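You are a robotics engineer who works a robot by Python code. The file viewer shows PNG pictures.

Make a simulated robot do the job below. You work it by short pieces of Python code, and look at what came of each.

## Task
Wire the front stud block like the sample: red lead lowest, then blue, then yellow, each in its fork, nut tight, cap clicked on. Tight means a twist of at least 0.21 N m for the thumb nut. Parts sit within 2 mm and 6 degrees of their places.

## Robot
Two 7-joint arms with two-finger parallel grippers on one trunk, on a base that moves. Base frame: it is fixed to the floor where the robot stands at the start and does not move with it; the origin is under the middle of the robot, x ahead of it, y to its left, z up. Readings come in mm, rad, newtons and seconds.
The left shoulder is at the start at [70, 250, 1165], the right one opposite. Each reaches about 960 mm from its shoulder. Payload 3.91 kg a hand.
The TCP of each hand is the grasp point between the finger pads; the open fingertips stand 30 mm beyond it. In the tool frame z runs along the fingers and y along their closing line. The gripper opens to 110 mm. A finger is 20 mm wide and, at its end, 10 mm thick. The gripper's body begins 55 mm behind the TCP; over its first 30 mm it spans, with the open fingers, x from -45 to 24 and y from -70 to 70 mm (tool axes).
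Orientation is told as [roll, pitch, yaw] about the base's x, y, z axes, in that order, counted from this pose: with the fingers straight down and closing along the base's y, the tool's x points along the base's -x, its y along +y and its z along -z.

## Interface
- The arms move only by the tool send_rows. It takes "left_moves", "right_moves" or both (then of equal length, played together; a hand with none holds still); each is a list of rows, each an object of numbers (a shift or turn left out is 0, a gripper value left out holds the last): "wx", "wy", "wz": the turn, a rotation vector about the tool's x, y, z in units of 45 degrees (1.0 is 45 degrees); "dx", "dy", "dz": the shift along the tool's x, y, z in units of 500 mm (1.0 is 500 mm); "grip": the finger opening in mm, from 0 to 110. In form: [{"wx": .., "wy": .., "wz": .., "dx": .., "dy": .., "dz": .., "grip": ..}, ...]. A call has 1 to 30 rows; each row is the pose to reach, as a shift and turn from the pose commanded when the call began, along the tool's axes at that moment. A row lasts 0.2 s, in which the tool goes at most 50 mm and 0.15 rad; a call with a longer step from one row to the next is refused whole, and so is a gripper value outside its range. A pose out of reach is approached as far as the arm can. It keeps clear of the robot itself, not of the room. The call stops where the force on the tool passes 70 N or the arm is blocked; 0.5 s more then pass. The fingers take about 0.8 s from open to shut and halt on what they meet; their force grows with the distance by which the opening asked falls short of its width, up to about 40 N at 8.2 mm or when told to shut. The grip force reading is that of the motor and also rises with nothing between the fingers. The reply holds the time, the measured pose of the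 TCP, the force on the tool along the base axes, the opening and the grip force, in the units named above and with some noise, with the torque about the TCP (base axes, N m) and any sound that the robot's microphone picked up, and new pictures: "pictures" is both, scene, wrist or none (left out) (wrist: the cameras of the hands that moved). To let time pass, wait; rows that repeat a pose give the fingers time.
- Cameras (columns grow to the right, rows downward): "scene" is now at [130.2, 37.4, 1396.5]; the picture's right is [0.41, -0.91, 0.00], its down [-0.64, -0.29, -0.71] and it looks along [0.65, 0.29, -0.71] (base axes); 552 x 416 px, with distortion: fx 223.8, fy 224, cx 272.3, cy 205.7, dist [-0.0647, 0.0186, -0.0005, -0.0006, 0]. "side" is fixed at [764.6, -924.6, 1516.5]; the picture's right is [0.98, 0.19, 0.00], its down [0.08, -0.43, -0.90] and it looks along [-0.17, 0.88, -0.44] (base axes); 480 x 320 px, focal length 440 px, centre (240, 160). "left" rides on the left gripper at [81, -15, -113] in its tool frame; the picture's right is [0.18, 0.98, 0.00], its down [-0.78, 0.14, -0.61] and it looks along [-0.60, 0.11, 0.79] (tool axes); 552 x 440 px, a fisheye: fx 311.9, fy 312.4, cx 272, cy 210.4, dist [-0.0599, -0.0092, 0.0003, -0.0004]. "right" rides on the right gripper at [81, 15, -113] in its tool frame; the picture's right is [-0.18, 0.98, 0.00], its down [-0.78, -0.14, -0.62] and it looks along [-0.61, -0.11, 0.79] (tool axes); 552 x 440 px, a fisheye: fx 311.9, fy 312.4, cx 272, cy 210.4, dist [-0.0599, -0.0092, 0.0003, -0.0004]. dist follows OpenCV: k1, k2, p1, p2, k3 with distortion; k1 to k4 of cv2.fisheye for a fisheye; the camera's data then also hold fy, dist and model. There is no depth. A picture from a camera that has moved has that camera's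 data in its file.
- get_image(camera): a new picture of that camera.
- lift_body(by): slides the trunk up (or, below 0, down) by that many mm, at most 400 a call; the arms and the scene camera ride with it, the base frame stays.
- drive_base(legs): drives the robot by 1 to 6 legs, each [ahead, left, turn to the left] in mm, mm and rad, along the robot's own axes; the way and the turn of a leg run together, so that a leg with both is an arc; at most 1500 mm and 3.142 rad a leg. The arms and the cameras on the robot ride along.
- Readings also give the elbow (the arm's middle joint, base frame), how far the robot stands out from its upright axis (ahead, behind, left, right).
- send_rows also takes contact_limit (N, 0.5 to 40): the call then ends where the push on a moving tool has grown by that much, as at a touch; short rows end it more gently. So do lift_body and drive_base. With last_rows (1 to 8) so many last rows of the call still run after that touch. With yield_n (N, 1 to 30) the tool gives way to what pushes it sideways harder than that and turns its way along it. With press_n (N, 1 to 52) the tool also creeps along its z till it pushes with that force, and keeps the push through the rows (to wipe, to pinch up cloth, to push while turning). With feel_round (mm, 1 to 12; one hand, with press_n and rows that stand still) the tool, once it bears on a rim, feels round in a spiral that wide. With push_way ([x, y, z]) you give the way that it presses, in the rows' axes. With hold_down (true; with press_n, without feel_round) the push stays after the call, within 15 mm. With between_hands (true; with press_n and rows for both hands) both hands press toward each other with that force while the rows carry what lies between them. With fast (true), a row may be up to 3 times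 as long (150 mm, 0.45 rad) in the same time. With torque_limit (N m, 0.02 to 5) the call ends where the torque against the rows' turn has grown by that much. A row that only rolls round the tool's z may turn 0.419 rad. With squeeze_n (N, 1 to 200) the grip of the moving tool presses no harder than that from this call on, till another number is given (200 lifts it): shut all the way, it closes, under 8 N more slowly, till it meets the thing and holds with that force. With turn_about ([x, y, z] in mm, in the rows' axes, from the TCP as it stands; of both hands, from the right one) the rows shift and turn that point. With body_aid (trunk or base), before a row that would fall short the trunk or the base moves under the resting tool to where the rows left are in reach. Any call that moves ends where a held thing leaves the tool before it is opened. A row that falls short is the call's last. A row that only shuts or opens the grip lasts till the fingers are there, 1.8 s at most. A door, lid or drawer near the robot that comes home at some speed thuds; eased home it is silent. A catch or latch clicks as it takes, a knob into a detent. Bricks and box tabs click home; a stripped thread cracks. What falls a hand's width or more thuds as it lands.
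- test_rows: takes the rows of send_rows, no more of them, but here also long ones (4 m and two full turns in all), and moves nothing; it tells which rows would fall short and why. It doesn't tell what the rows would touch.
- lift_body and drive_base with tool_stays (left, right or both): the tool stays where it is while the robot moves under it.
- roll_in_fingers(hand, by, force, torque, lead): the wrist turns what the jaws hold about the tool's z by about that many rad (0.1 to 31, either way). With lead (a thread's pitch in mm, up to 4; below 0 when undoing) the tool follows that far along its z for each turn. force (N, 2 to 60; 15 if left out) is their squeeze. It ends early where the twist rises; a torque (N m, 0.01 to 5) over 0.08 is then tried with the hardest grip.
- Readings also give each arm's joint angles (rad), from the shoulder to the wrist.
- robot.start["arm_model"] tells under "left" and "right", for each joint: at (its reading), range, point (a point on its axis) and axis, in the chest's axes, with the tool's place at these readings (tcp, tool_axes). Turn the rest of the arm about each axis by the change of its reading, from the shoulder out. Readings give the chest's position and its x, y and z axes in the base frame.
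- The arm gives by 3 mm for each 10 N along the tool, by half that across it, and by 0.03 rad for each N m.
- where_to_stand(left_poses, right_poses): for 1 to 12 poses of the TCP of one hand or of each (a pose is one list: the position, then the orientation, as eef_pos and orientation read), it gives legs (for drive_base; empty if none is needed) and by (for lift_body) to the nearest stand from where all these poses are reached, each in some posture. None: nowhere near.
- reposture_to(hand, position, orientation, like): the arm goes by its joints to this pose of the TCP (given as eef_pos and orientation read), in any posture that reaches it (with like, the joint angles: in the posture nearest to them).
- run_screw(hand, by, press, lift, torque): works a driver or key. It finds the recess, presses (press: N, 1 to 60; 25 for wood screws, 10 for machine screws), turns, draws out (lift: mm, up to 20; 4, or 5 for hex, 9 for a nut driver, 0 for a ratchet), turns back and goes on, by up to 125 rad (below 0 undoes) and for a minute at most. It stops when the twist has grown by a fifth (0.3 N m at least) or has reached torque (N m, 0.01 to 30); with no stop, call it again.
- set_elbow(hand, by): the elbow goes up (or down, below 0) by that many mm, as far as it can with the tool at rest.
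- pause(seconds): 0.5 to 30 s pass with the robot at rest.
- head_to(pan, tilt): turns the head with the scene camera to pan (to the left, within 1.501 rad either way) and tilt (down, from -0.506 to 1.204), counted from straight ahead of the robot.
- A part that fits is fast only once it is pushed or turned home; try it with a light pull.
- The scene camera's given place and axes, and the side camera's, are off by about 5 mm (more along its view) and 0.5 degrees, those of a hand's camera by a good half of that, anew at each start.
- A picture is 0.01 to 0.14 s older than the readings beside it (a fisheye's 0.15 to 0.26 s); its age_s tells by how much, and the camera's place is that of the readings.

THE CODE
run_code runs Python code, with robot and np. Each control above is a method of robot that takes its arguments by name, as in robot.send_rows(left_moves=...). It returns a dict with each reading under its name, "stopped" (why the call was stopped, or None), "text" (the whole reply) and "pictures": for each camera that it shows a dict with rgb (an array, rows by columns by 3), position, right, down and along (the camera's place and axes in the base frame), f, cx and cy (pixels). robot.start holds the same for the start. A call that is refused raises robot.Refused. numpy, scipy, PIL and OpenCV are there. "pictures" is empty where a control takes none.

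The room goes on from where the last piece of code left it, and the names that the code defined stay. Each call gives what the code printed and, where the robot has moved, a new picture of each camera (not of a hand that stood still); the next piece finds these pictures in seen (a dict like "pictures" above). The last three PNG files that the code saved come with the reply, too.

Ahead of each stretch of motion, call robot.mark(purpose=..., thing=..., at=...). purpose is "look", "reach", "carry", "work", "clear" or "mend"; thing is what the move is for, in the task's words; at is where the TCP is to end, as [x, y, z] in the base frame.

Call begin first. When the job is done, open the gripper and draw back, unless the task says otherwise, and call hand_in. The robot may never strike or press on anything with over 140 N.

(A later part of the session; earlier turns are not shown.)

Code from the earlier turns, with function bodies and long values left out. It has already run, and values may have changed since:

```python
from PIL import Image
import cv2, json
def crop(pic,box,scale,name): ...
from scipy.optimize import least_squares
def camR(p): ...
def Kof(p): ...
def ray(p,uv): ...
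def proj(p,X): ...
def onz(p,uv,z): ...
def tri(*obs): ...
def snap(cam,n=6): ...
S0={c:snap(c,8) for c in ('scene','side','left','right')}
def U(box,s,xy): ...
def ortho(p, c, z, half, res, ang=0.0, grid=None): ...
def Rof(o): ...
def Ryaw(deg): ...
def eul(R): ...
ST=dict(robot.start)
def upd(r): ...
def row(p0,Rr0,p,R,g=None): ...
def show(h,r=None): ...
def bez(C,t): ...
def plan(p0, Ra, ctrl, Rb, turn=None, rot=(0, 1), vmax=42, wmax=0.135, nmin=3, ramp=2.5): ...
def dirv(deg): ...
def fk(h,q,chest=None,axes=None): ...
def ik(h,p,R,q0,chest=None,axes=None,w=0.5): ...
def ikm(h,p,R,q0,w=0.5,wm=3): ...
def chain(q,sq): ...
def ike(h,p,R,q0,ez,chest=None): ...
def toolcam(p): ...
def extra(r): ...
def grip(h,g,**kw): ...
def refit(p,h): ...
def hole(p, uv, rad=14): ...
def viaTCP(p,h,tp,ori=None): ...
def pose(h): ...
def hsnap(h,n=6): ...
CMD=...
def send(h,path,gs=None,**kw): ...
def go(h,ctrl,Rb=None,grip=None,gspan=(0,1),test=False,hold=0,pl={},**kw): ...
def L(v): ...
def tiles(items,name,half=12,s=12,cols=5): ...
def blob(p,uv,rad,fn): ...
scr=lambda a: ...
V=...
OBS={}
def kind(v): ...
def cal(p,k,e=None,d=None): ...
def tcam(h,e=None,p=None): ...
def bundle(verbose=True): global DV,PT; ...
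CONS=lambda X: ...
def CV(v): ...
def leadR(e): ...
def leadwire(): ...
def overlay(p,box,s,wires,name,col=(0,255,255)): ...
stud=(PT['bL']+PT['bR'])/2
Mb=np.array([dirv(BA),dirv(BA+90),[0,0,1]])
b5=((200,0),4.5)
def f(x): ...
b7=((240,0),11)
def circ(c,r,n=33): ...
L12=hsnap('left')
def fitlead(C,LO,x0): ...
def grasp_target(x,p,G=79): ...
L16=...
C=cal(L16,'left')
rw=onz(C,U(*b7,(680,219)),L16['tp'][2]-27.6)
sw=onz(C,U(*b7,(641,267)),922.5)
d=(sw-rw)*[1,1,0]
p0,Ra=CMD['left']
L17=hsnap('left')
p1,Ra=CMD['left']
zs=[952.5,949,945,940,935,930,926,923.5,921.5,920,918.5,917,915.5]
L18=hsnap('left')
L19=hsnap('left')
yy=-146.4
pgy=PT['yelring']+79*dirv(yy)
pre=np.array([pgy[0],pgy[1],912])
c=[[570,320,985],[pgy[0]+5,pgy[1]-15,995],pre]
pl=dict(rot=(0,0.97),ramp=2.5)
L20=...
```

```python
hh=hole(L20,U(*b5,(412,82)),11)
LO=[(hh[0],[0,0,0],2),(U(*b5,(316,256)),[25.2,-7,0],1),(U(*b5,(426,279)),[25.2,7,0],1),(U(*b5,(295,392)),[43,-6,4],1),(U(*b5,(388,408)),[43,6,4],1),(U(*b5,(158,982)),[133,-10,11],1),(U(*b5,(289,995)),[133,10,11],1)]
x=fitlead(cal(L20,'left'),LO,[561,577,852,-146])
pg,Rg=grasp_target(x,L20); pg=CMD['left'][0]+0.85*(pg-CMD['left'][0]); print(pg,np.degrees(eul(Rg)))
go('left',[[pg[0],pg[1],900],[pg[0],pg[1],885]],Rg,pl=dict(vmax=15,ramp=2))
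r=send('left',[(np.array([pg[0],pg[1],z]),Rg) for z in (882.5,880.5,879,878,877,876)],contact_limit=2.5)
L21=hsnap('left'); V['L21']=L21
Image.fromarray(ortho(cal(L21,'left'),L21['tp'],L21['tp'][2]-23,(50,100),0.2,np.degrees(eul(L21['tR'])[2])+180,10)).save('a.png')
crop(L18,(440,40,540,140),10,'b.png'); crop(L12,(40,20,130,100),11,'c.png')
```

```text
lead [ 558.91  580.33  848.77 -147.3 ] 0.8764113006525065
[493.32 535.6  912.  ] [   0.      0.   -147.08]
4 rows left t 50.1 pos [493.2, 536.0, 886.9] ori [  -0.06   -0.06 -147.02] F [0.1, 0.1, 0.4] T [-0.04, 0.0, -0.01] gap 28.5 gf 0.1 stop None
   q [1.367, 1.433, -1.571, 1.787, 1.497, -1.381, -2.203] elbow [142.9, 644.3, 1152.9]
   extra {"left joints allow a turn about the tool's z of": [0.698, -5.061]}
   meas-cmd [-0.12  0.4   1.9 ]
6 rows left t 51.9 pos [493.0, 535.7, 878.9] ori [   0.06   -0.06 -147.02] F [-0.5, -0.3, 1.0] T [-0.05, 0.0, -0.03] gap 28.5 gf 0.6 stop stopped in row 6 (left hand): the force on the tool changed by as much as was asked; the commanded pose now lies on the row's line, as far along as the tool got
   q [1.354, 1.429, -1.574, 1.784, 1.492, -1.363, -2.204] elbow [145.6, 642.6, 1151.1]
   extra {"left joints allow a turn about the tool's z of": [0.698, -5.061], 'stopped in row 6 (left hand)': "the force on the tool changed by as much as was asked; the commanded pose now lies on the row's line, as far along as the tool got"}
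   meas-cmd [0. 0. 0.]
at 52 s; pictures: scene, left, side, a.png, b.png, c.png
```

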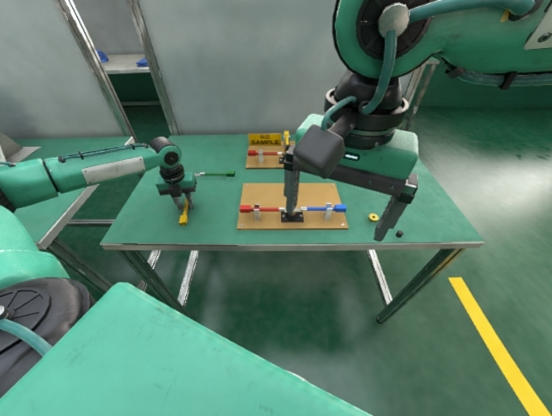

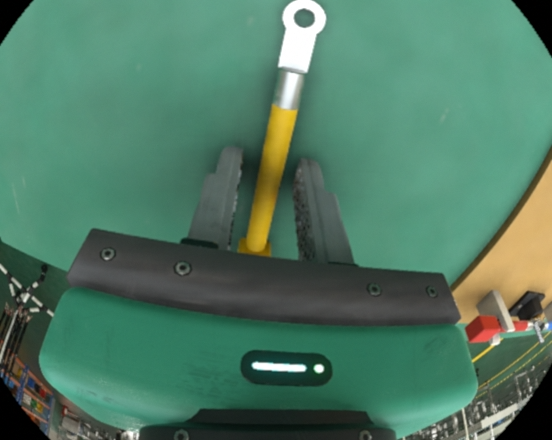

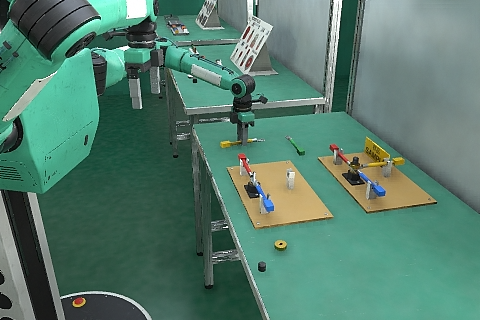

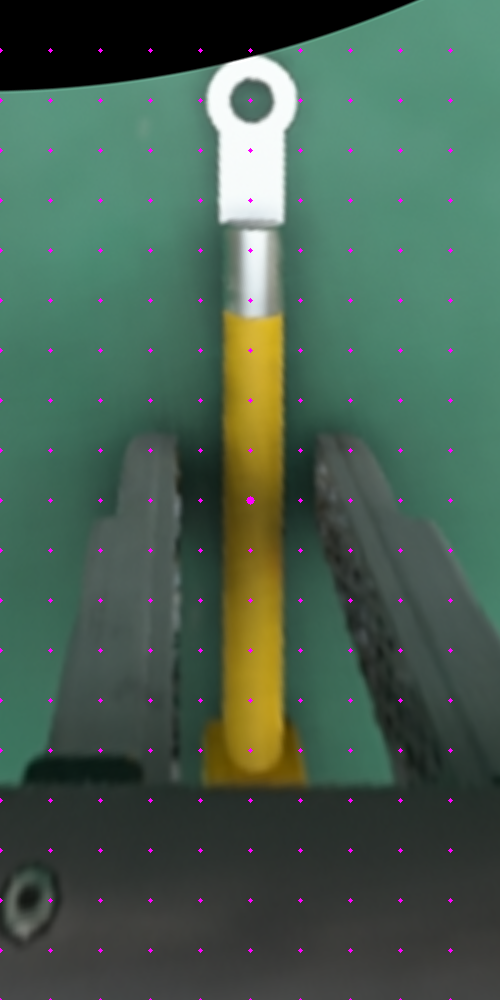

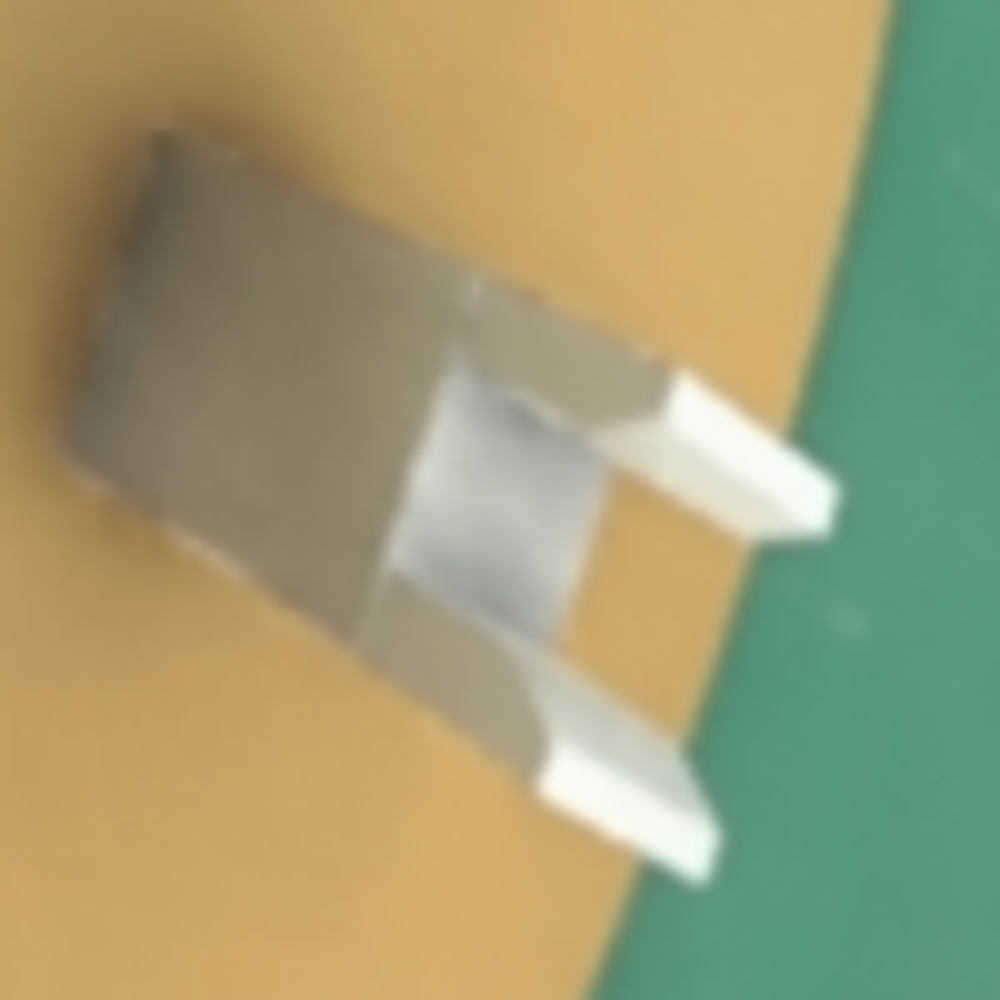

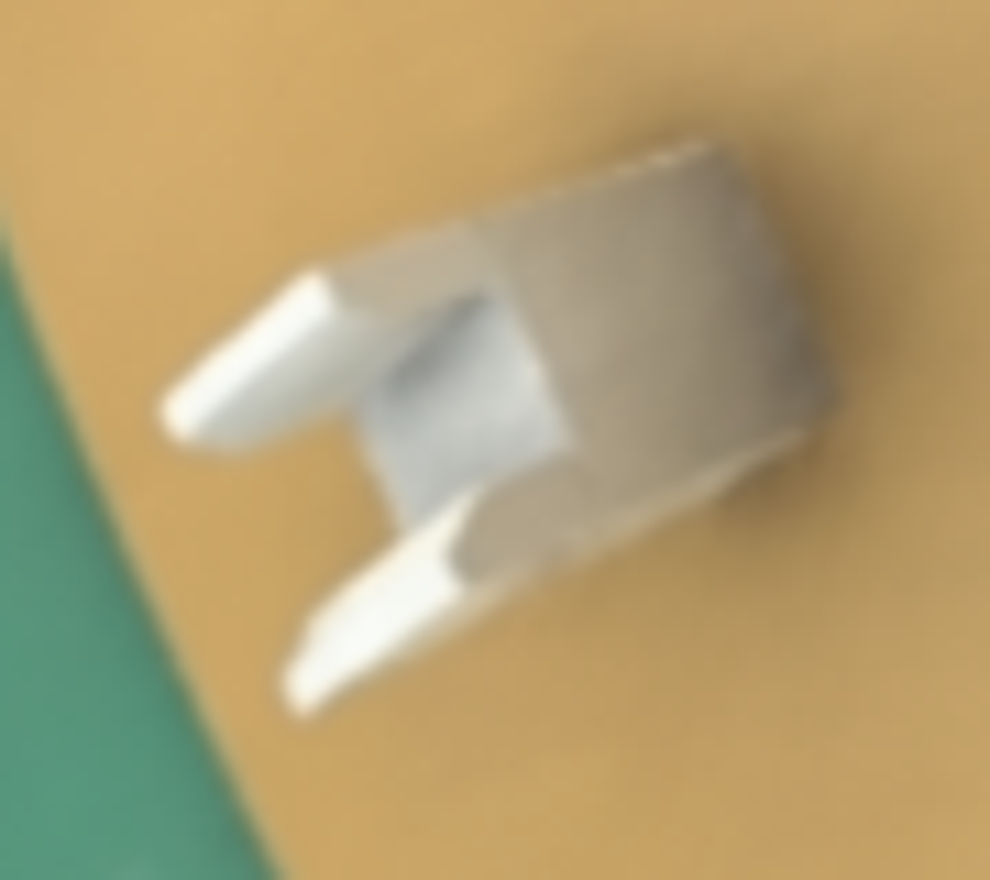

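```python
for a_,b_ in [((678,369),(468,590)),((841,492),(303,717)),((538,790),(316,271)),((703,884),(160,410))]:
    X,e=tri((cal(L18,'left'),U((440,40),10,a_)),(cal(L12,'left'),U((40,20),11,b_))); print(Mb@(X-stud*[1,1,0]),e)
r=upd(robot.send_rows(left_moves=[dict(dz=-0.7/500,grip=20),dict(dz=-0.7/500,grip=0)],squeeze_n=30)); show('left',r); extra(r)
CMD['left']=(np.array([pg[0],pg[1],878.7]),Rg)
L22=hsnap('left'); h22=hole(L22,(302,17),16); rt=onz(tcam('left'),h22[0],27.6); print(rt,h22[:2])
Rt=Ryaw(24.45); tg=np.array([593.6,181.5,957.0]); tg[:2]-=(Rt@rt)[:2]
c=[[pg[0],pg[1],1000],[540,420,975],[tg[0]-10,tg[1]+15,995],tg]; pl=dict(vmax=35,wmax=0.135,rot=(0.08,0.95),ramp=3,turn=171)
for p,R in plan(*CMD['left'],c,Rt,**pl): print(p,np.degrees(eul(R)[2]).round(0))
if 9<ST['left_finger_gap']<12 and go('left',c,Rt,test=1,pl=pl):
    robot.mark(purpose='carry',thing='yellow lead',at=L([tg[0],tg[1],924]))
    go('left',c,Rt,pl=pl,hold=1)
    L23=hsnap('left'); V['L23']=L23; crop(L23,(240,0,360,70),11,'a.png'); crop(snap('side'),(225,135,325,225),10,'b.png')
```

```text
[  12.39 -108.92  905.67] [1.26 1.26]
[  12.15 -125.39  906.08] [1.25 1.25]
[ -14.4  -108.68  906.21] [1.12 1.12]
[ -14.52 -125.3   906.07] [1.17 1.17]
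left t 53.0 pos [493.1, 535.5, 880.9] ori [   0.17    0.   -147.08] F [0.1, 0.6, 1.5] T [-0.1, 0.09, -0.08] gap 10.6 gf 26.9 stop None
   q [1.354, 1.429, -1.573, 1.782, 1.494, -1.363, -2.206] elbow [145.6, 642.6, 1151.1]
   extra {"left joints allow a turn about the tool's z of": [0.698, -5.061]}
[79.28 -0.31 27.6 ] (array([301.02,  18.2 ]), (18.88943099975586, 21.101482391357422))
[493.36 535.5  884.51] -147.0
[494.1  533.72 901.8 ] -147.0
[498.24 524.19 928.72] -145.0
[505.27 508.73 946.93] -138.0
[511.39 495.73 955.88] -130.0
[517.32 483.42 961.88] -122.0
[523.21 471.41 966.3 ] -115.0
[529.12 459.53 969.7 ] -107.0
[535.09 447.69 972.39] -99.0
[541.14 435.86 974.55] -92.0
[547.29 423.98 976.28] -84.0
[553.54 412.02 977.67] -76.0
[559.9  399.96 978.78] -68.0
[566.4  387.78 979.63] -61.0
[573.04 375.45 980.27] -53.0
[579.84 362.95 980.7 ] -45.0
[586.81 350.23 980.94] -38.0
[593.99 337.28 980.97] -30.0
[601.39 324.04 980.8 ] -22.0
[609.06 310.43 980.4 ] -15.0
[617.07 296.38 979.71] -7.0
[625.51 281.7  978.64] 1.0
[634.58 266.11 976.99] 9.0
[644.76 248.84 974.25] 16.0
[655.62 230.74 969.33] 23.0
[663.73 217.58 961.54] 24.0
[665.65 214.6  957.  ] 24.0
27 rows
every row is in reach
28 rows left t 58.9 pos [664.9, 215.1, 958.2] ori [-0.06  0.06 24.06] F [-0.3, -0.1, -0.8] T [-0.01, 0.02, 0.02] gap 10.6 gf 26.8 stop None
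   q [1.489, 0.651, -1.484, 1.496, 1.501, -1.599, 1.262] elbow [399.0, 476.1, 1141.2]
   extra {"left joints allow a turn about the tool's z of": [4.189, -1.745]}
   meas-cmd [-0.75  0.5   1.2 ]
at 59 s; pictures: scene, left, side, a.png, b.png
```

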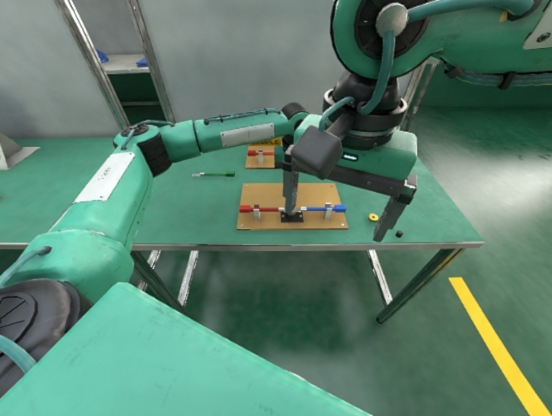

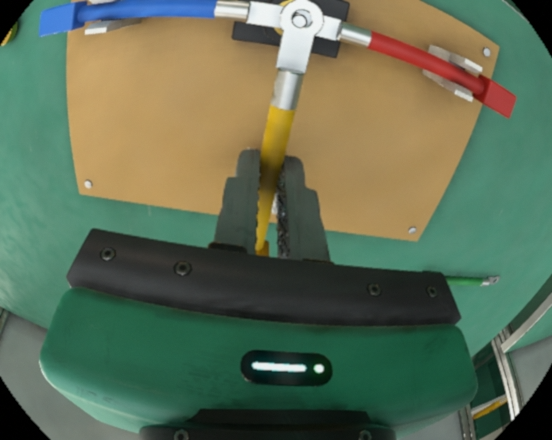

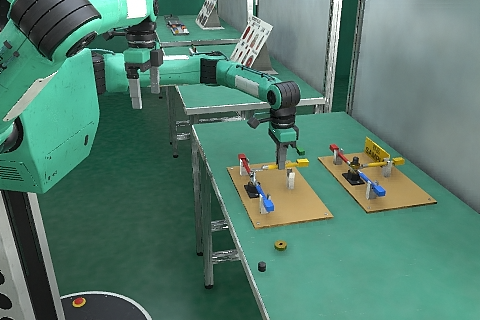

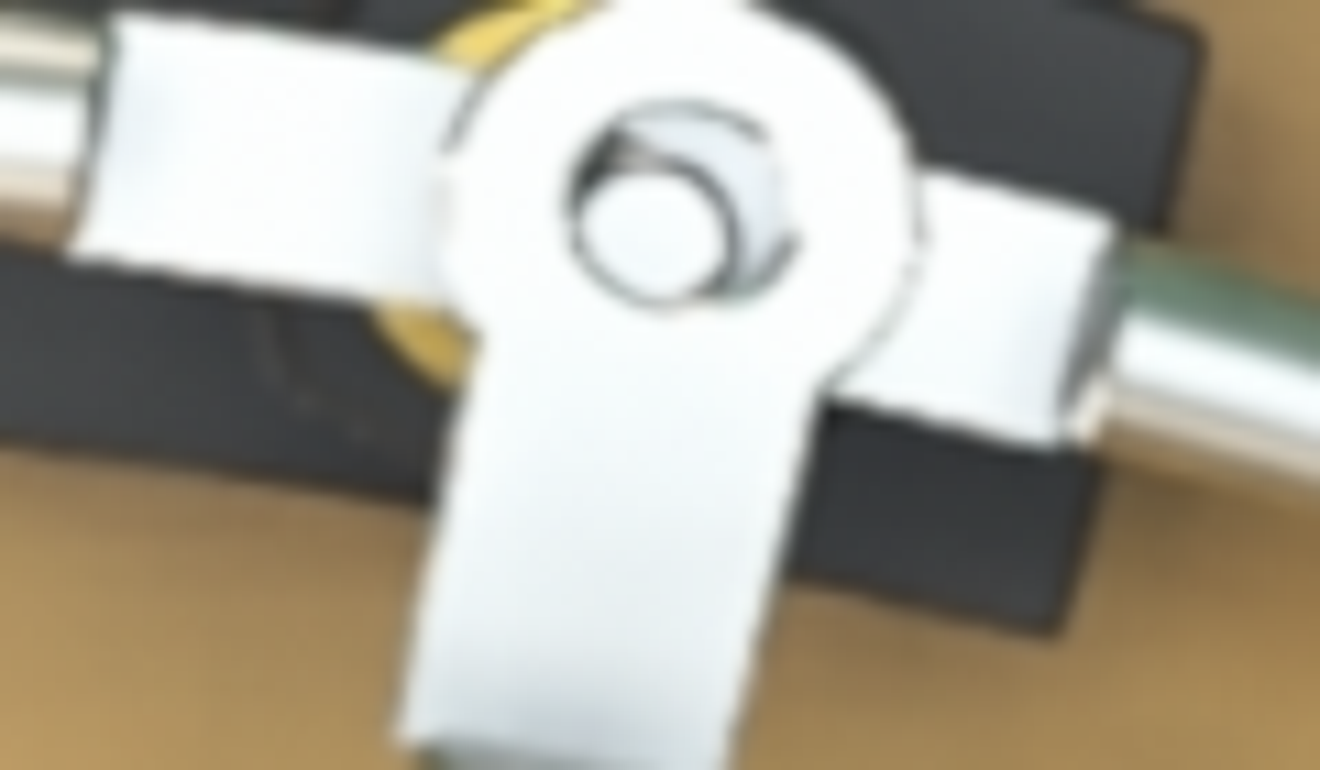

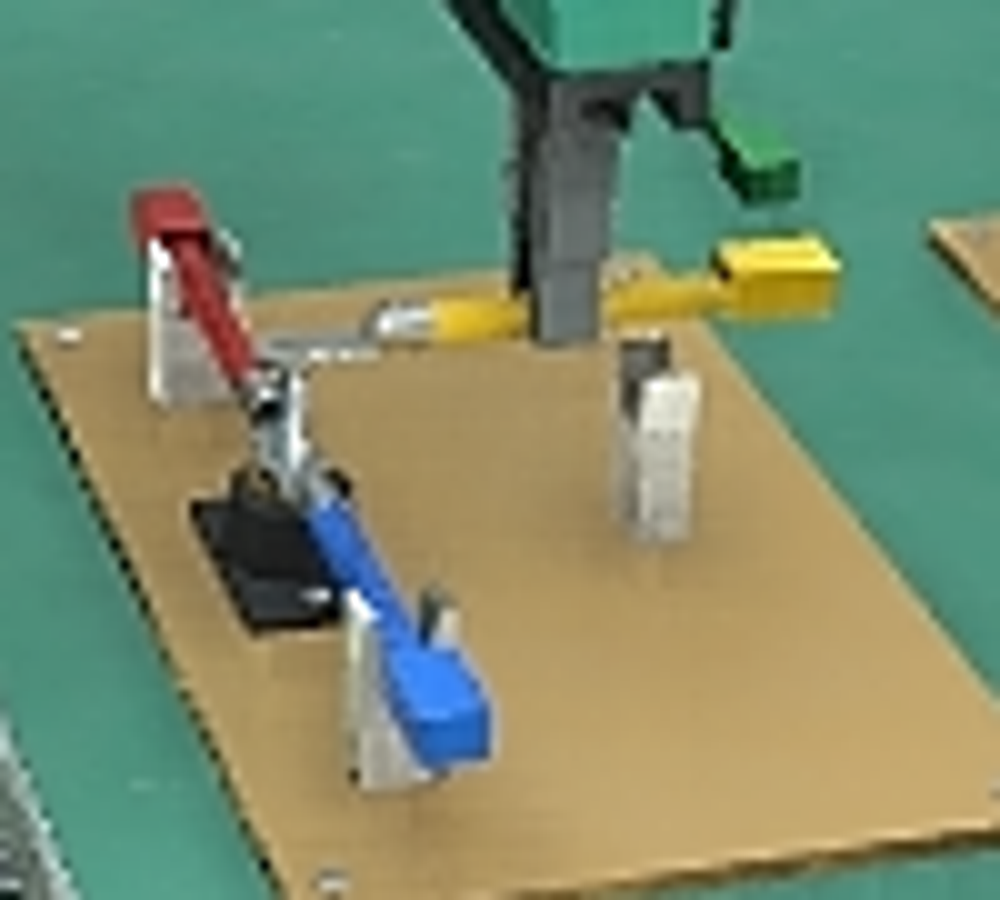

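```python
C=cal(L23,'left')
rw=onz(C,U(*b7,(684,203)),L23['tp'][2]-27.6); sw=onz(C,U(*b7,(655,237)),922.5); d=(sw-rw)*[1,1,0]; print(d,sw)
p0,Ra=CMD['left']; p1=p0+d
zs=[956,954.5,952.5,949,945,940,935,930.5,927.5,925.5,924,922.5,921,919.5]
r=send('left',[(np.array([p1[0],p1[1],z]),Ra) for z in zs],contact_limit=3)
CMD['left']=(np.array([p1[0],p1[1],pose('left')[0][2]-1.2]),Ra)
L24=hsnap('left'); V['L24']=L24; crop(L24,(220,0,380,200),6,'a.png'); crop(snap('side'),(225,135,325,225),10,'b.png')
crop(snap('right'),(190,220,280,265),14,'c.png')
```

```text
[ 1.78  0.69 -0.  ] [594.17 183.28 922.5 ]
14 rows left t 61.8 pos [667.7, 214.0, 927.9] ori [-0.17  0.11 24.58] F [-0.1, -0.3, 1.0] T [-0.01, 0.0, 0.02] gap 10.6 gf 27.4 stop stopped in row 12 (left hand): the force on the tool changed by as much as was asked; the commanded pose now lies on the row's line, as far along as the tool got
   q [1.442, 0.646, -1.492, 1.48, 1.466, -1.559, 1.26] elbow [401.8, 475.3, 1123.9]
   extra {"left joints allow a turn about the tool's z of": [4.189, -1.745], 'stopped in row 12 (left hand)': "the force on the tool changed by as much as was asked; the commanded pose now lies on the row's line, as far along as the tool got"}
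   meas-cmd [0. 0. 0.]
at 62 s; pictures: scene, left, side, a.png, b.png, c.png
```

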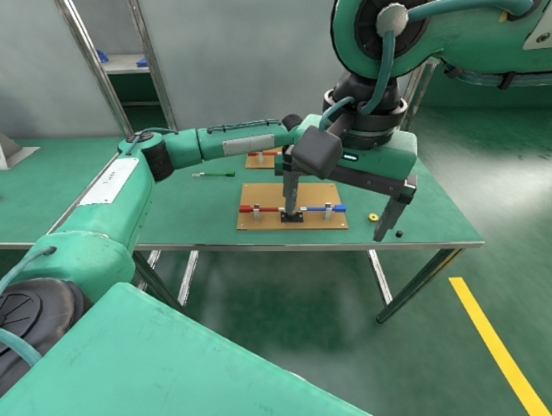

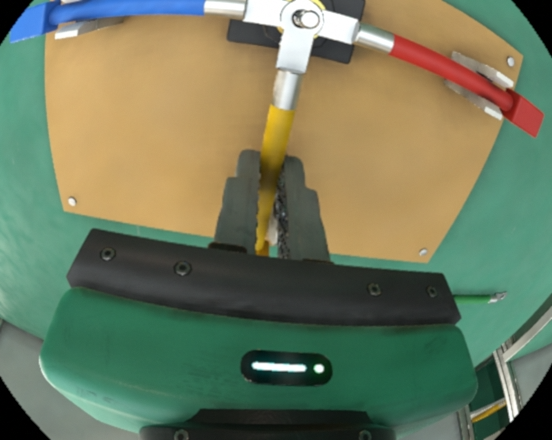

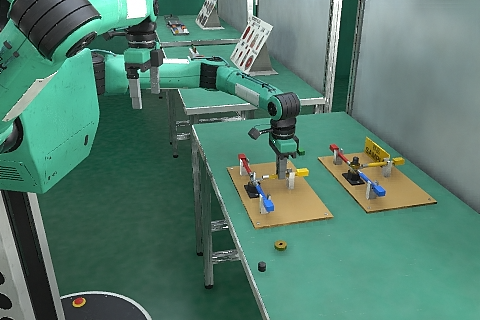

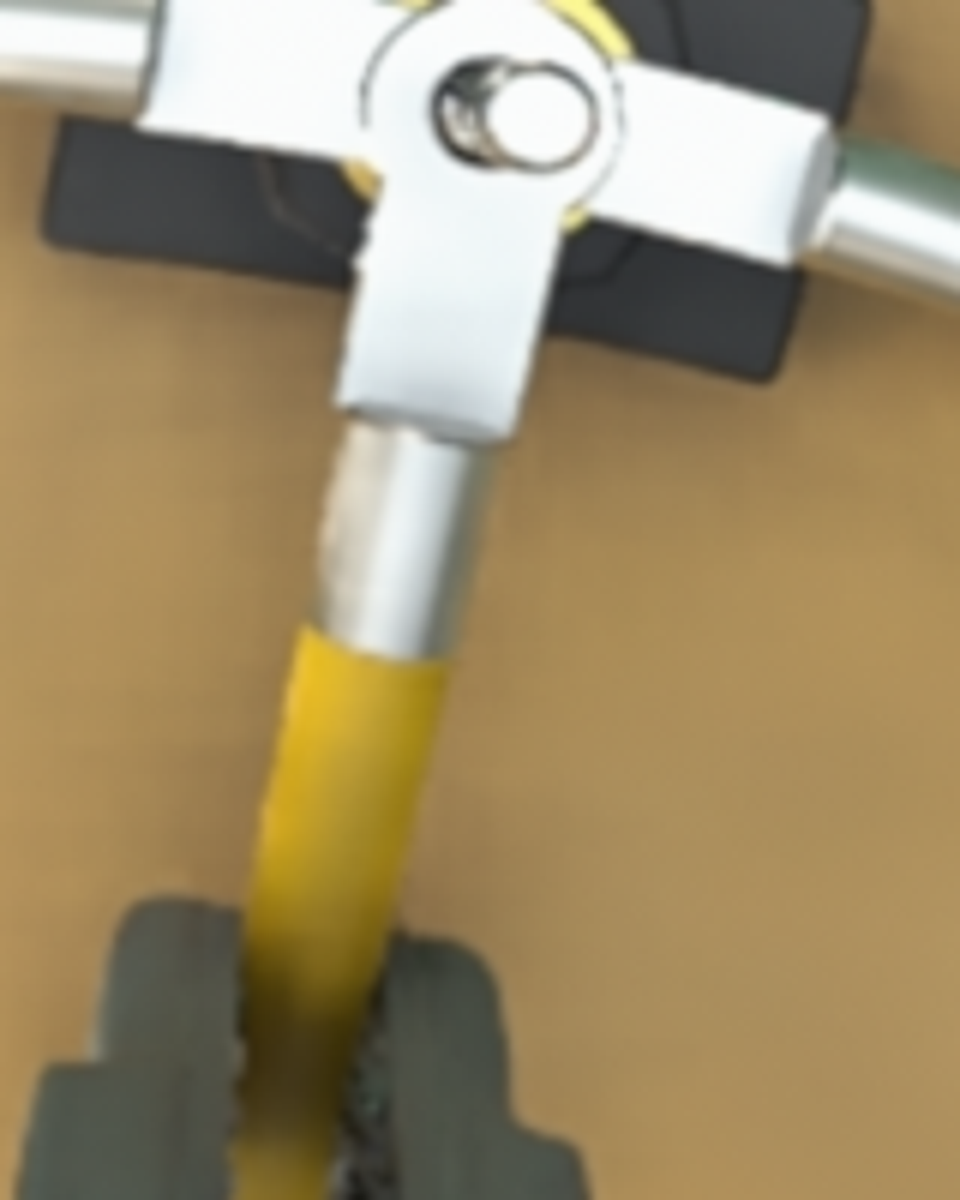

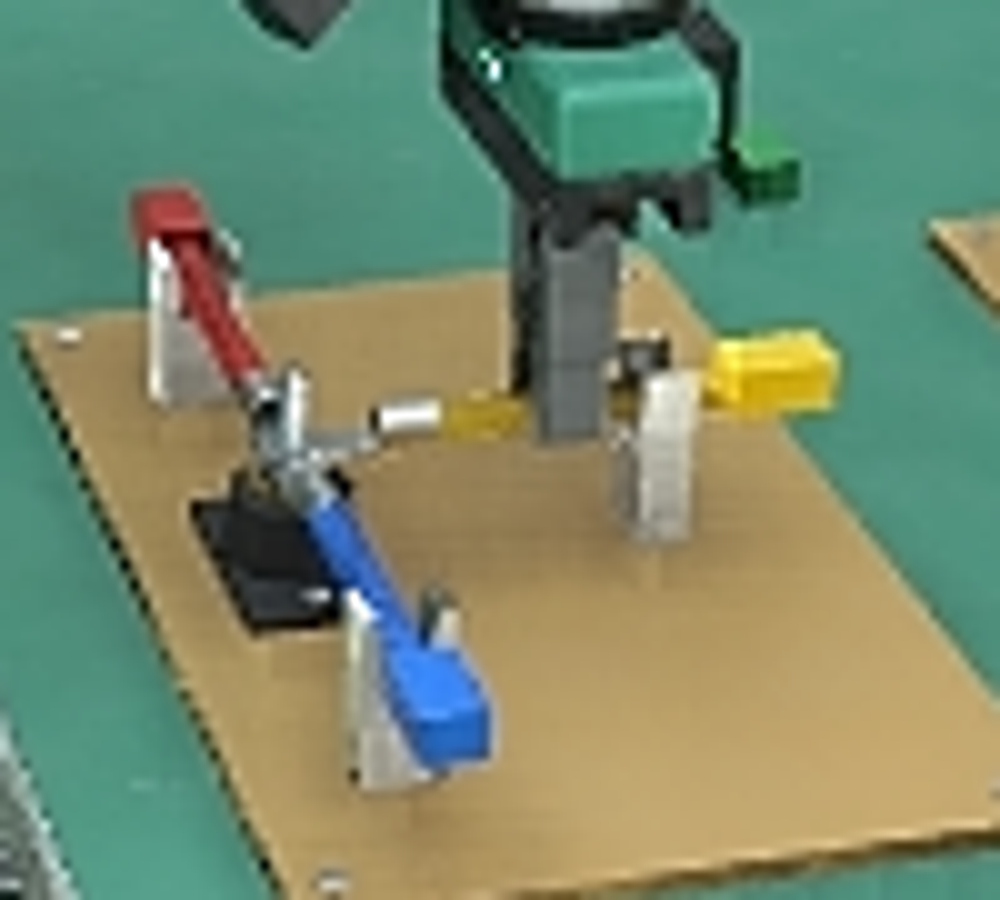

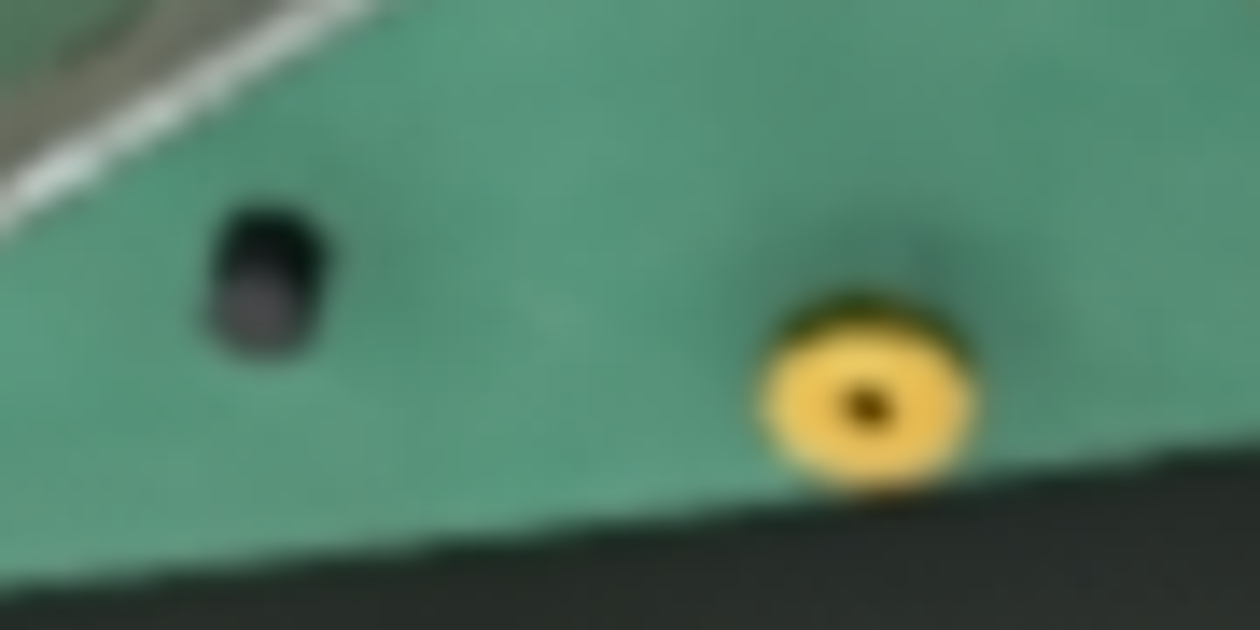

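```python
stud=np.array([593.5,182.2,0])
body=np.array([[x,y,z] for x in(-45,0,35) for y in(-85,-40,0,40,85) for z in(-55,-120)]+[[10*a,25*b,30] for a in(-1,1) for b in(-1,1)],float)
def ev(dr,ds,z,yaw,roll,pitch):
    p=stud+ds*dirv(dr)+[0,0,z]; R=Rof(np.radians([roll,pitch,yaw])); q=dict(L24); q['tp']=p; q['tR']=R; C=cal(q,'left')
    v=stud+[0,0,915]-C['position']; Bw=p+body@R.T
    qq,e=ikm('left',p,R,np.array(ST['left_joint angles']))
    print((dr,ds,z,yaw,roll,pitch),'uv',proj(C,stud+[0,0,890]),proj(C,stud+[0,0,950]),'d',np.linalg.norm(v).round(),'el',np.degrees(np.arctan2(-v[2],np.hypot(*v[:2]))).round(),'az',np.degrees(np.arctan2(-v[1],-v[0])).round(),'clr',np.hypot(*(Bw-stud)[:,:2].T).min().round(),qq,round(e,1))
    return p,R
for a in [(130,230,950,15,0,0),(125,225,950,10,-15,0),(120,215,955,10,-22,0),(120,215,955,0,-22,-5),(125,210,960,0,-25,-5),(130,215,945,10,-22,-3),(120,210,965,-10,-25,-10),(125,185,985,-55,0,-30)]: ev(*a)
```

```text
(130, 230, 950, 15, 0, 0) uv [ 34.05 215.92] [  5.15 260.51] d 302.0 el 29.0 az 147.0 clr 134.0 [ 1.42  1.31 -1.49  2.19  1.51 -1.54  1.14] 0.0
(125, 225, 950, 10, -15, 0) uv [ 75.94 186.82] [ 37.83 221.04] d 317.0 el 27.0 az 139.0 clr 145.0 [ 1.38  1.39 -1.46  2.1   1.68 -1.32  0.85] 0.0
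(120, 215, 955, 10, -22, 0) uv [ 98.07 157.54] [ 54.71 185.82] d 315.0 el 28.0 az 134.0 clr 147.0 [ 1.36  1.39 -1.44  2.01  1.78 -1.25  0.75] 0.0
(120, 215, 955, 0, -22, -5) uv [116.07 181.04] [ 76.91 214.89] d 324.0 el 26.0 az 133.0 clr 146.0 [ 1.36  1.4  -1.44  2.02  1.78 -1.23  0.55] 0.0
(125, 210, 960, 0, -25, -5) uv [138.04 189.77] [ 98.83 222.52] d 328.0 el 26.0 az 136.0 clr 145.0 [ 1.36  1.42 -1.44  2.06  1.82 -1.19  0.56] 0.0
(130, 215, 945, 10, -22, -3) uv [107.69 189.63] [ 67.53 223.37] d 319.0 el 25.0 az 142.0 clr 144.0 [ 1.36  1.44 -1.48  2.15  1.7  -1.16  0.83] 0.0
(120, 210, 965, -10, -25, -10) uv [155.83 190.77] [119.44 226.35] d 335.0 el 25.0 az 130.0 clr 150.0 [ 1.35  1.4  -1.41  2.    1.86 -1.21  0.31] 0.0
(125, 185, 985, -55, 0, -30) uv [251.42 189.2 ] [244.79 241.2 ] d 335.0 el 22.0 az 127.0 clr 163.0 [ 1.39  1.44 -1.43  2.17  1.66 -1.04 -0.27] 0.0
at 62 s; pictures: none, as the robot has not moved
```

```python
pk,Rk=ev(120,218,958,10,-22,0)
p1=CMD['left'][0]
c=[[p1[0],p1[1],1030],[600,275,1000],pk]; pl=dict(rot=(0.25,1),vmax=32,ramp=2.5)
for p,R in plan(*CMD['left'],c,Rk,**pl): print(p,np.degrees(eul(R)).round(0))
if go('left',c,Rk,test=1,pl=pl):
    robot.mark(purpose='clear',thing='yellow lead',at=L(pk))
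    grip('left',28)
    go('left',c,Rk,pl=pl)
    R25=hsnap('right'); V['R25']=R25
    nut=PT['nut']; pre=np.array([nut[0],nut[1],922.]); c=[[600,-35,1120],[nut[0],nut[1],1020],pre]; pl=dict(ramp=3)
    if go('right',c,Ryaw(20),test=1,pl=pl):
        robot.mark(purpose='reach',thing='thumb nut',at=L([nut[0],nut[1],884]))
        go('right',c,Ryaw(20),grip=48,gspan=(0.2,0.9),pl=pl,hold=1)
        R26=hsnap('right'); V['R26']=R26; crop(R26,(200,80,340,210),9,'a.png')
    L26=hsnap('left'); V['L26']=L26; crop(L26,(20,90,170,240),8,'b.png'); SD26=snap('side'); crop(SD26,(220,130,410,230),7,'c.png')
```

```text
(120, 218, 958, 10, -22, 0) uv [ 98.59 156.45] [ 55.74 184.2 ] d 319.0 el 28.0 az 134.0 clr 150.0 [ 1.37  1.39 -1.44  2.02  1.79 -1.26  0.74] 0.0
[667.34 215.36 932.75] [ 0.  0. 24.]
[665.9  216.64 950.8 ] [ 0.  0. 24.]
[656.96 224.48 978.3 ] [ 0.  0. 24.]
[637.83 241.12 993.92] [-2.  0. 23.]
[615.09 260.74 996.76] [-7. -0. 20.]
[592.24 280.31 993.6 ] [-11.   0.  17.]
[569.62 299.55 987.74] [-15.   0.  15.]
[547.16 318.54 980.55] [-18.   0.  12.]
[524.79 337.36 972.69] [-20.   0.  11.]
[502.42 356.07 964.55] [-22.   0.  10.]
[488.98 367.27 959.63] [-22.   0.  10.]
[484.5  370.99 958.  ] [-22.   0.  10.]
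12 rows
every row is in reach
left t 62.5 pos [668.8, 216.6, 926.3] ori [-0.23  0.11 24.58] F [-0.3, 0.8, -0.8] T [0.0, -0.02, -0.01] gap 28.1 gf 0.0 stop None
   q [1.442, 0.646, -1.492, 1.478, 1.468, -1.557, 1.258] elbow [401.8, 475.3, 1123.9]
   extra {'left_mean force': [-0.45, -0.08, 0.44], 'right_mean force': [0.15, -0.03, 0.13], "left joints allow a turn about the tool's z of": [4.189, -1.745]}
12 rows left t 65.3 pos [483.1, 371.9, 959.1] ori [-21.94   0.    10.31] F [0.2, 0.3, -0.1] T [0.02, 0.01, 0.03] gap 28.1 gf 0.1 stop None
   q [1.255, 1.393, -1.304, 2.028, 1.772, -1.283, 0.766] elbow [154.6, 640.2, 1144.0]
   extra {"left joints allow a turn about the tool's z of": [3.665, -2.269]}
   meas-cmd [-1.4   0.91  1.1 ]
15 rows
every row is in reach
16 rows right t 69.9 pos [696.7, -63.0, 923.1] ori [-0.17  0.29 20.11] F [-0.1, -0.2, -0.3] T [0.01, 0.03, -0.02] gap 46.9 gf 0.1 stop None
   q [1.672, 0.269, -1.89, 1.229, -1.377, 1.333, -2.571] elbow [460.2, -337.9, 1203.4]
   extra {"right joints allow a turn about the tool's z of": [5.76, -0.349]}
   meas-cmd [-0.69 -1.17  1.1 ]
at 70 s; pictures: scene, right, left, side, a.png, b.png, c.png
```

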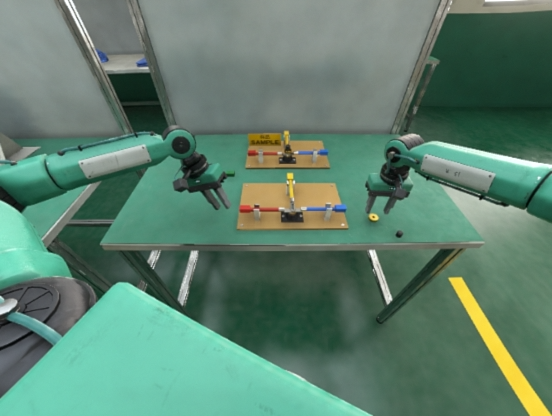

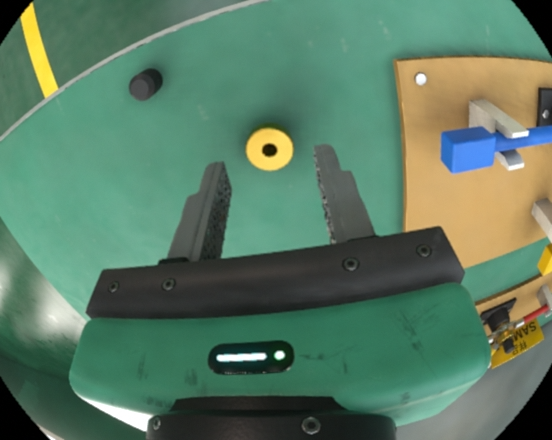

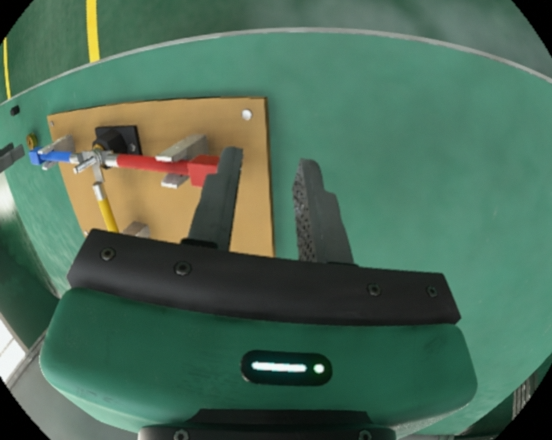

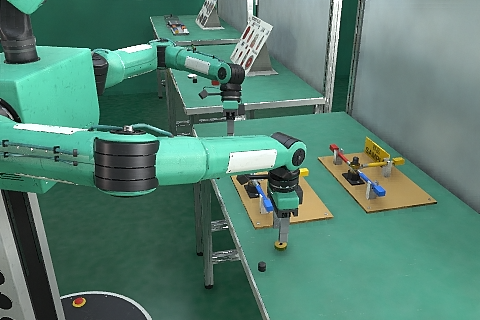

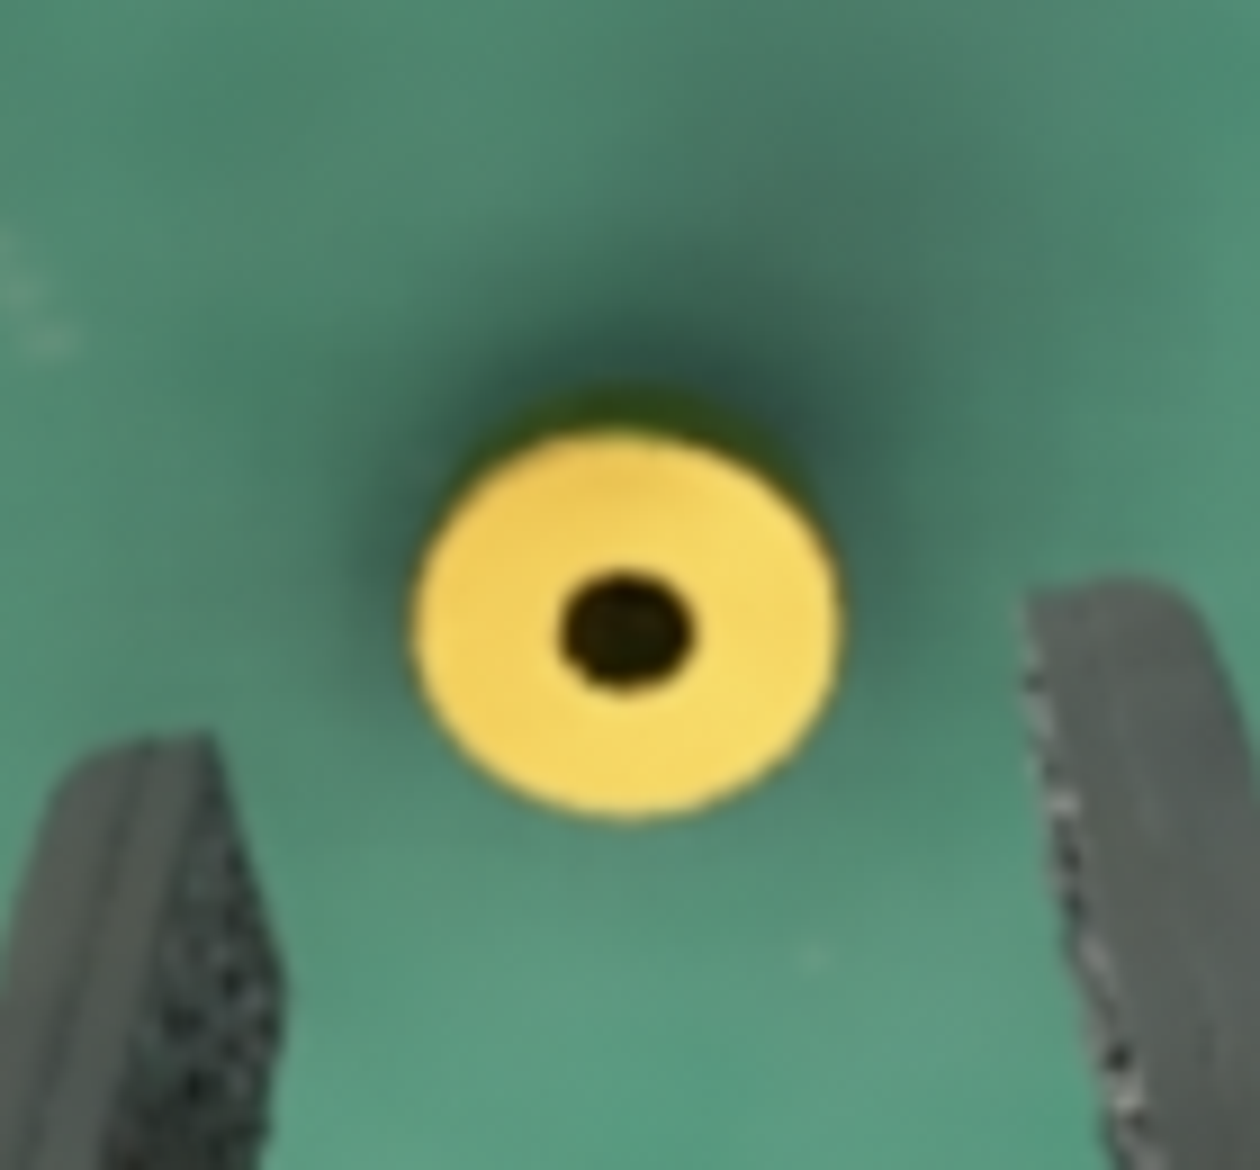

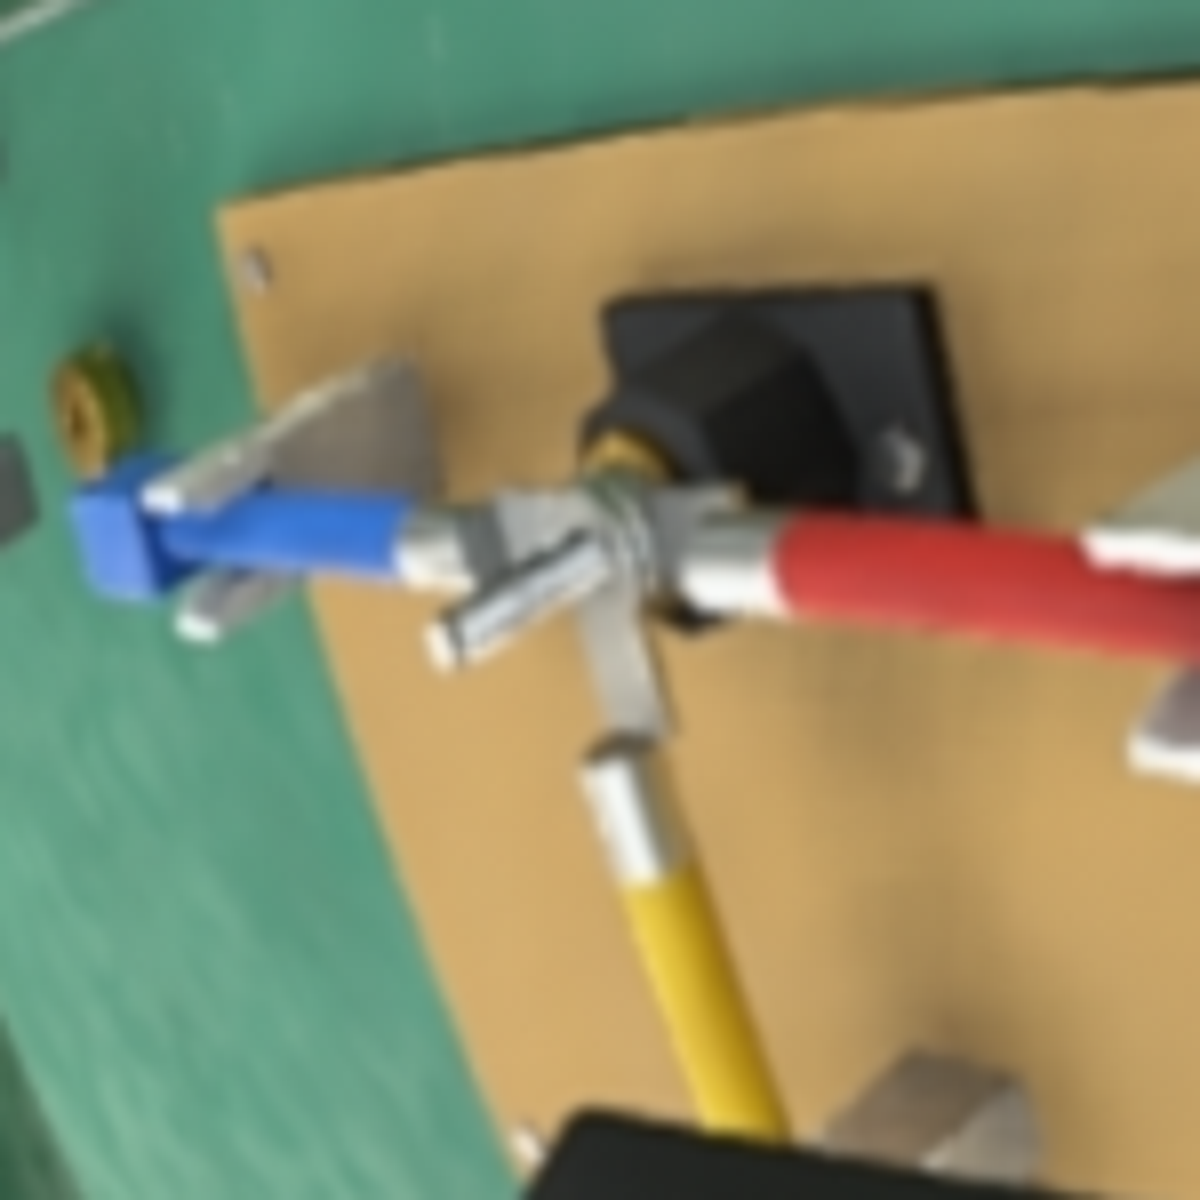

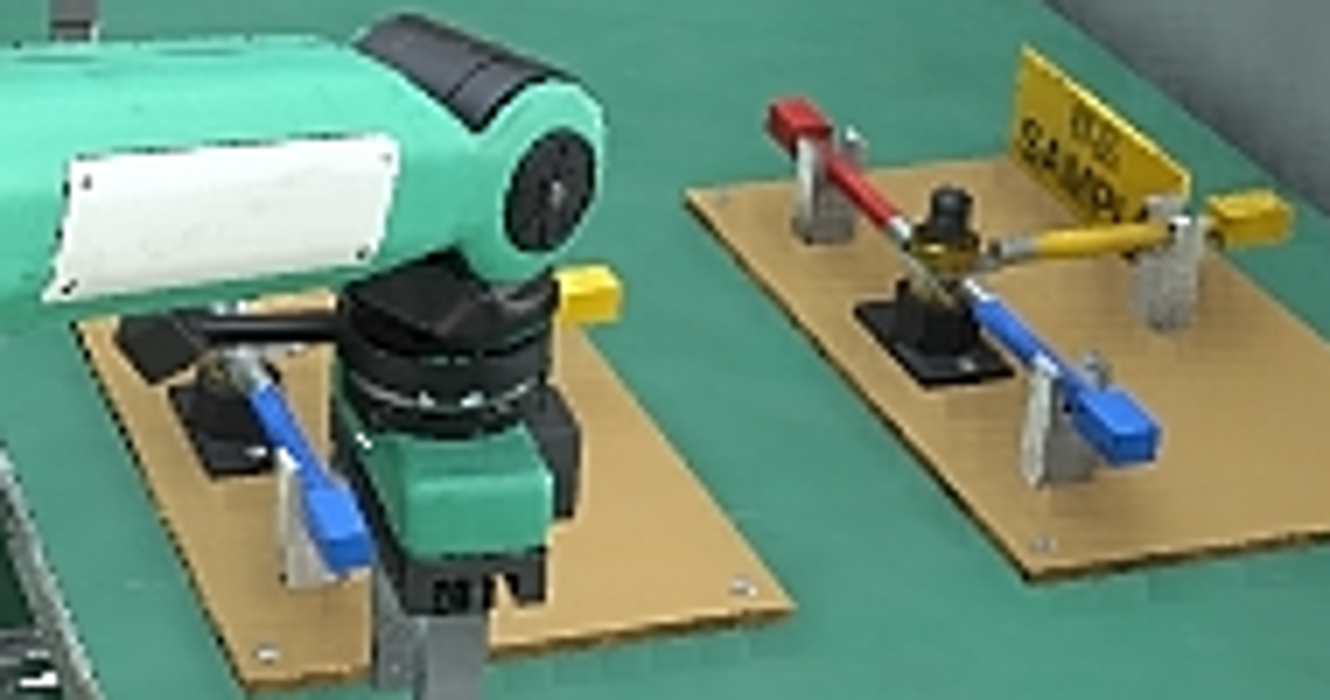

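```python
def edgefit(p,uv,r0,r1,fn,sign=1,n=48,angs=None):
    g=fn(np.asarray(p['rgb'],np.float32)).astype(np.float32); c=np.array(uv,float)
    for it in range(3):
        E=[]
        for a in (np.linspace(0,2*np.pi,n,endpoint=False) if angs is None else np.radians(angs)):
            rr=np.arange(r0,r1,0.1); xs=(c[0]+rr*np.cos(a)).astype(np.float32); ys=(c[1]+rr*np.sin(a)).astype(np.float32)
            v=cv2.remap(g,xs[None],ys[None],cv2.INTER_CUBIC)[0]; d=sign*np.convolve(np.gradient(v),np.ones(9)/9,'same'); k=np.argmax(d); E.append((xs[k],ys[k]))
        E=np.array(E,np.float32)
        if angs is not None: break
        c=np.array(cv2.fitEllipse(E)[0])
    return c,E
def circfit(X):
    s=least_squares(lambda x:np.hypot(X[:,0]-x[0],X[:,1]-x[1])-x[2],np.r_[X.mean(0)[:2],5],loss='soft_l1',f_scale=0.2); return s.x
red=lambda a:a[...,0]
bn=((200,80),9); bl=((20,90),8)
cN,EN=edgefit(R26,U(*bn,(627,630)),2,12,red,1); cO,EO=edgefit(R26,U(*bn,(627,628)),14,30,red,-1)
OBS['nut']['R26']=cN; OBS['nut']['L26']=np.array(U(*bl,(80,416))); OBS['studtop']['L26']=np.array(U(*bl,(439,646)))
OBS['studtop'].update(L10=np.array(U(*b7,(695,199))),L11=np.array(U((220,0),6,(573,104))),L18=np.array(U((220,0),6,(541,137))),L24=np.array(U((220,0),6,(541,116))))
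items=[]
for v in ('L6','L10','L11','L18','L24','L26','R26'):
    for k in ('FL','FR','BL','BR','bR'):
        C=cal(V[v],kind(v)); uv=proj(C,PT[k])
        if 6<uv[0]<546 and 6<uv[1]<260 and (k!='bR' or v=='R26'):
            OBS[k][v]=uv; items.append((k+' '+v,V[v],uv))
tiles(items,'a.png',half=10,s=12,cols=6); print([(i[0],L(i[2])) for i in items])
for z in (860,863): print(circfit(onz(cal(R26,'right'),EN,z)),circfit(onz(cal(R26,'right'),EO,z)))
crop(S0['side'],(255,232,295,278),22,'b.png')
```

```text
[('FL L6', [328.2, 196.0]), ('BL L6', [57.4, 220.4]), ('FL L10', [291.6, 216.8]), ('BL L10', [84.4, 186.6]), ('FL L11', [294.2, 245.5]), ('BL L11', [66.2, 209.3]), ('FR L18', [209.8, 229.3]), ('BR L18', [426.3, 255.4]), ('FL L24', [512.9, 61.0]), ('BL L24', [425.3, 252.0]), ('BR L24', [72.3, 200.4]), ('FL L26', [245.8, 114.2]), ('FR L26', [51.2, 123.2]), ('BR L26', [85.8, 232.4]), ('FR R26', [423.2, 75.9])]
[702.28 -63.33   4.66] [702.27 -63.27  15.04]
[700.79 -63.56   4.58] [700.79 -63.5   14.79]
at 70 s; pictures: a.png, b.png
```

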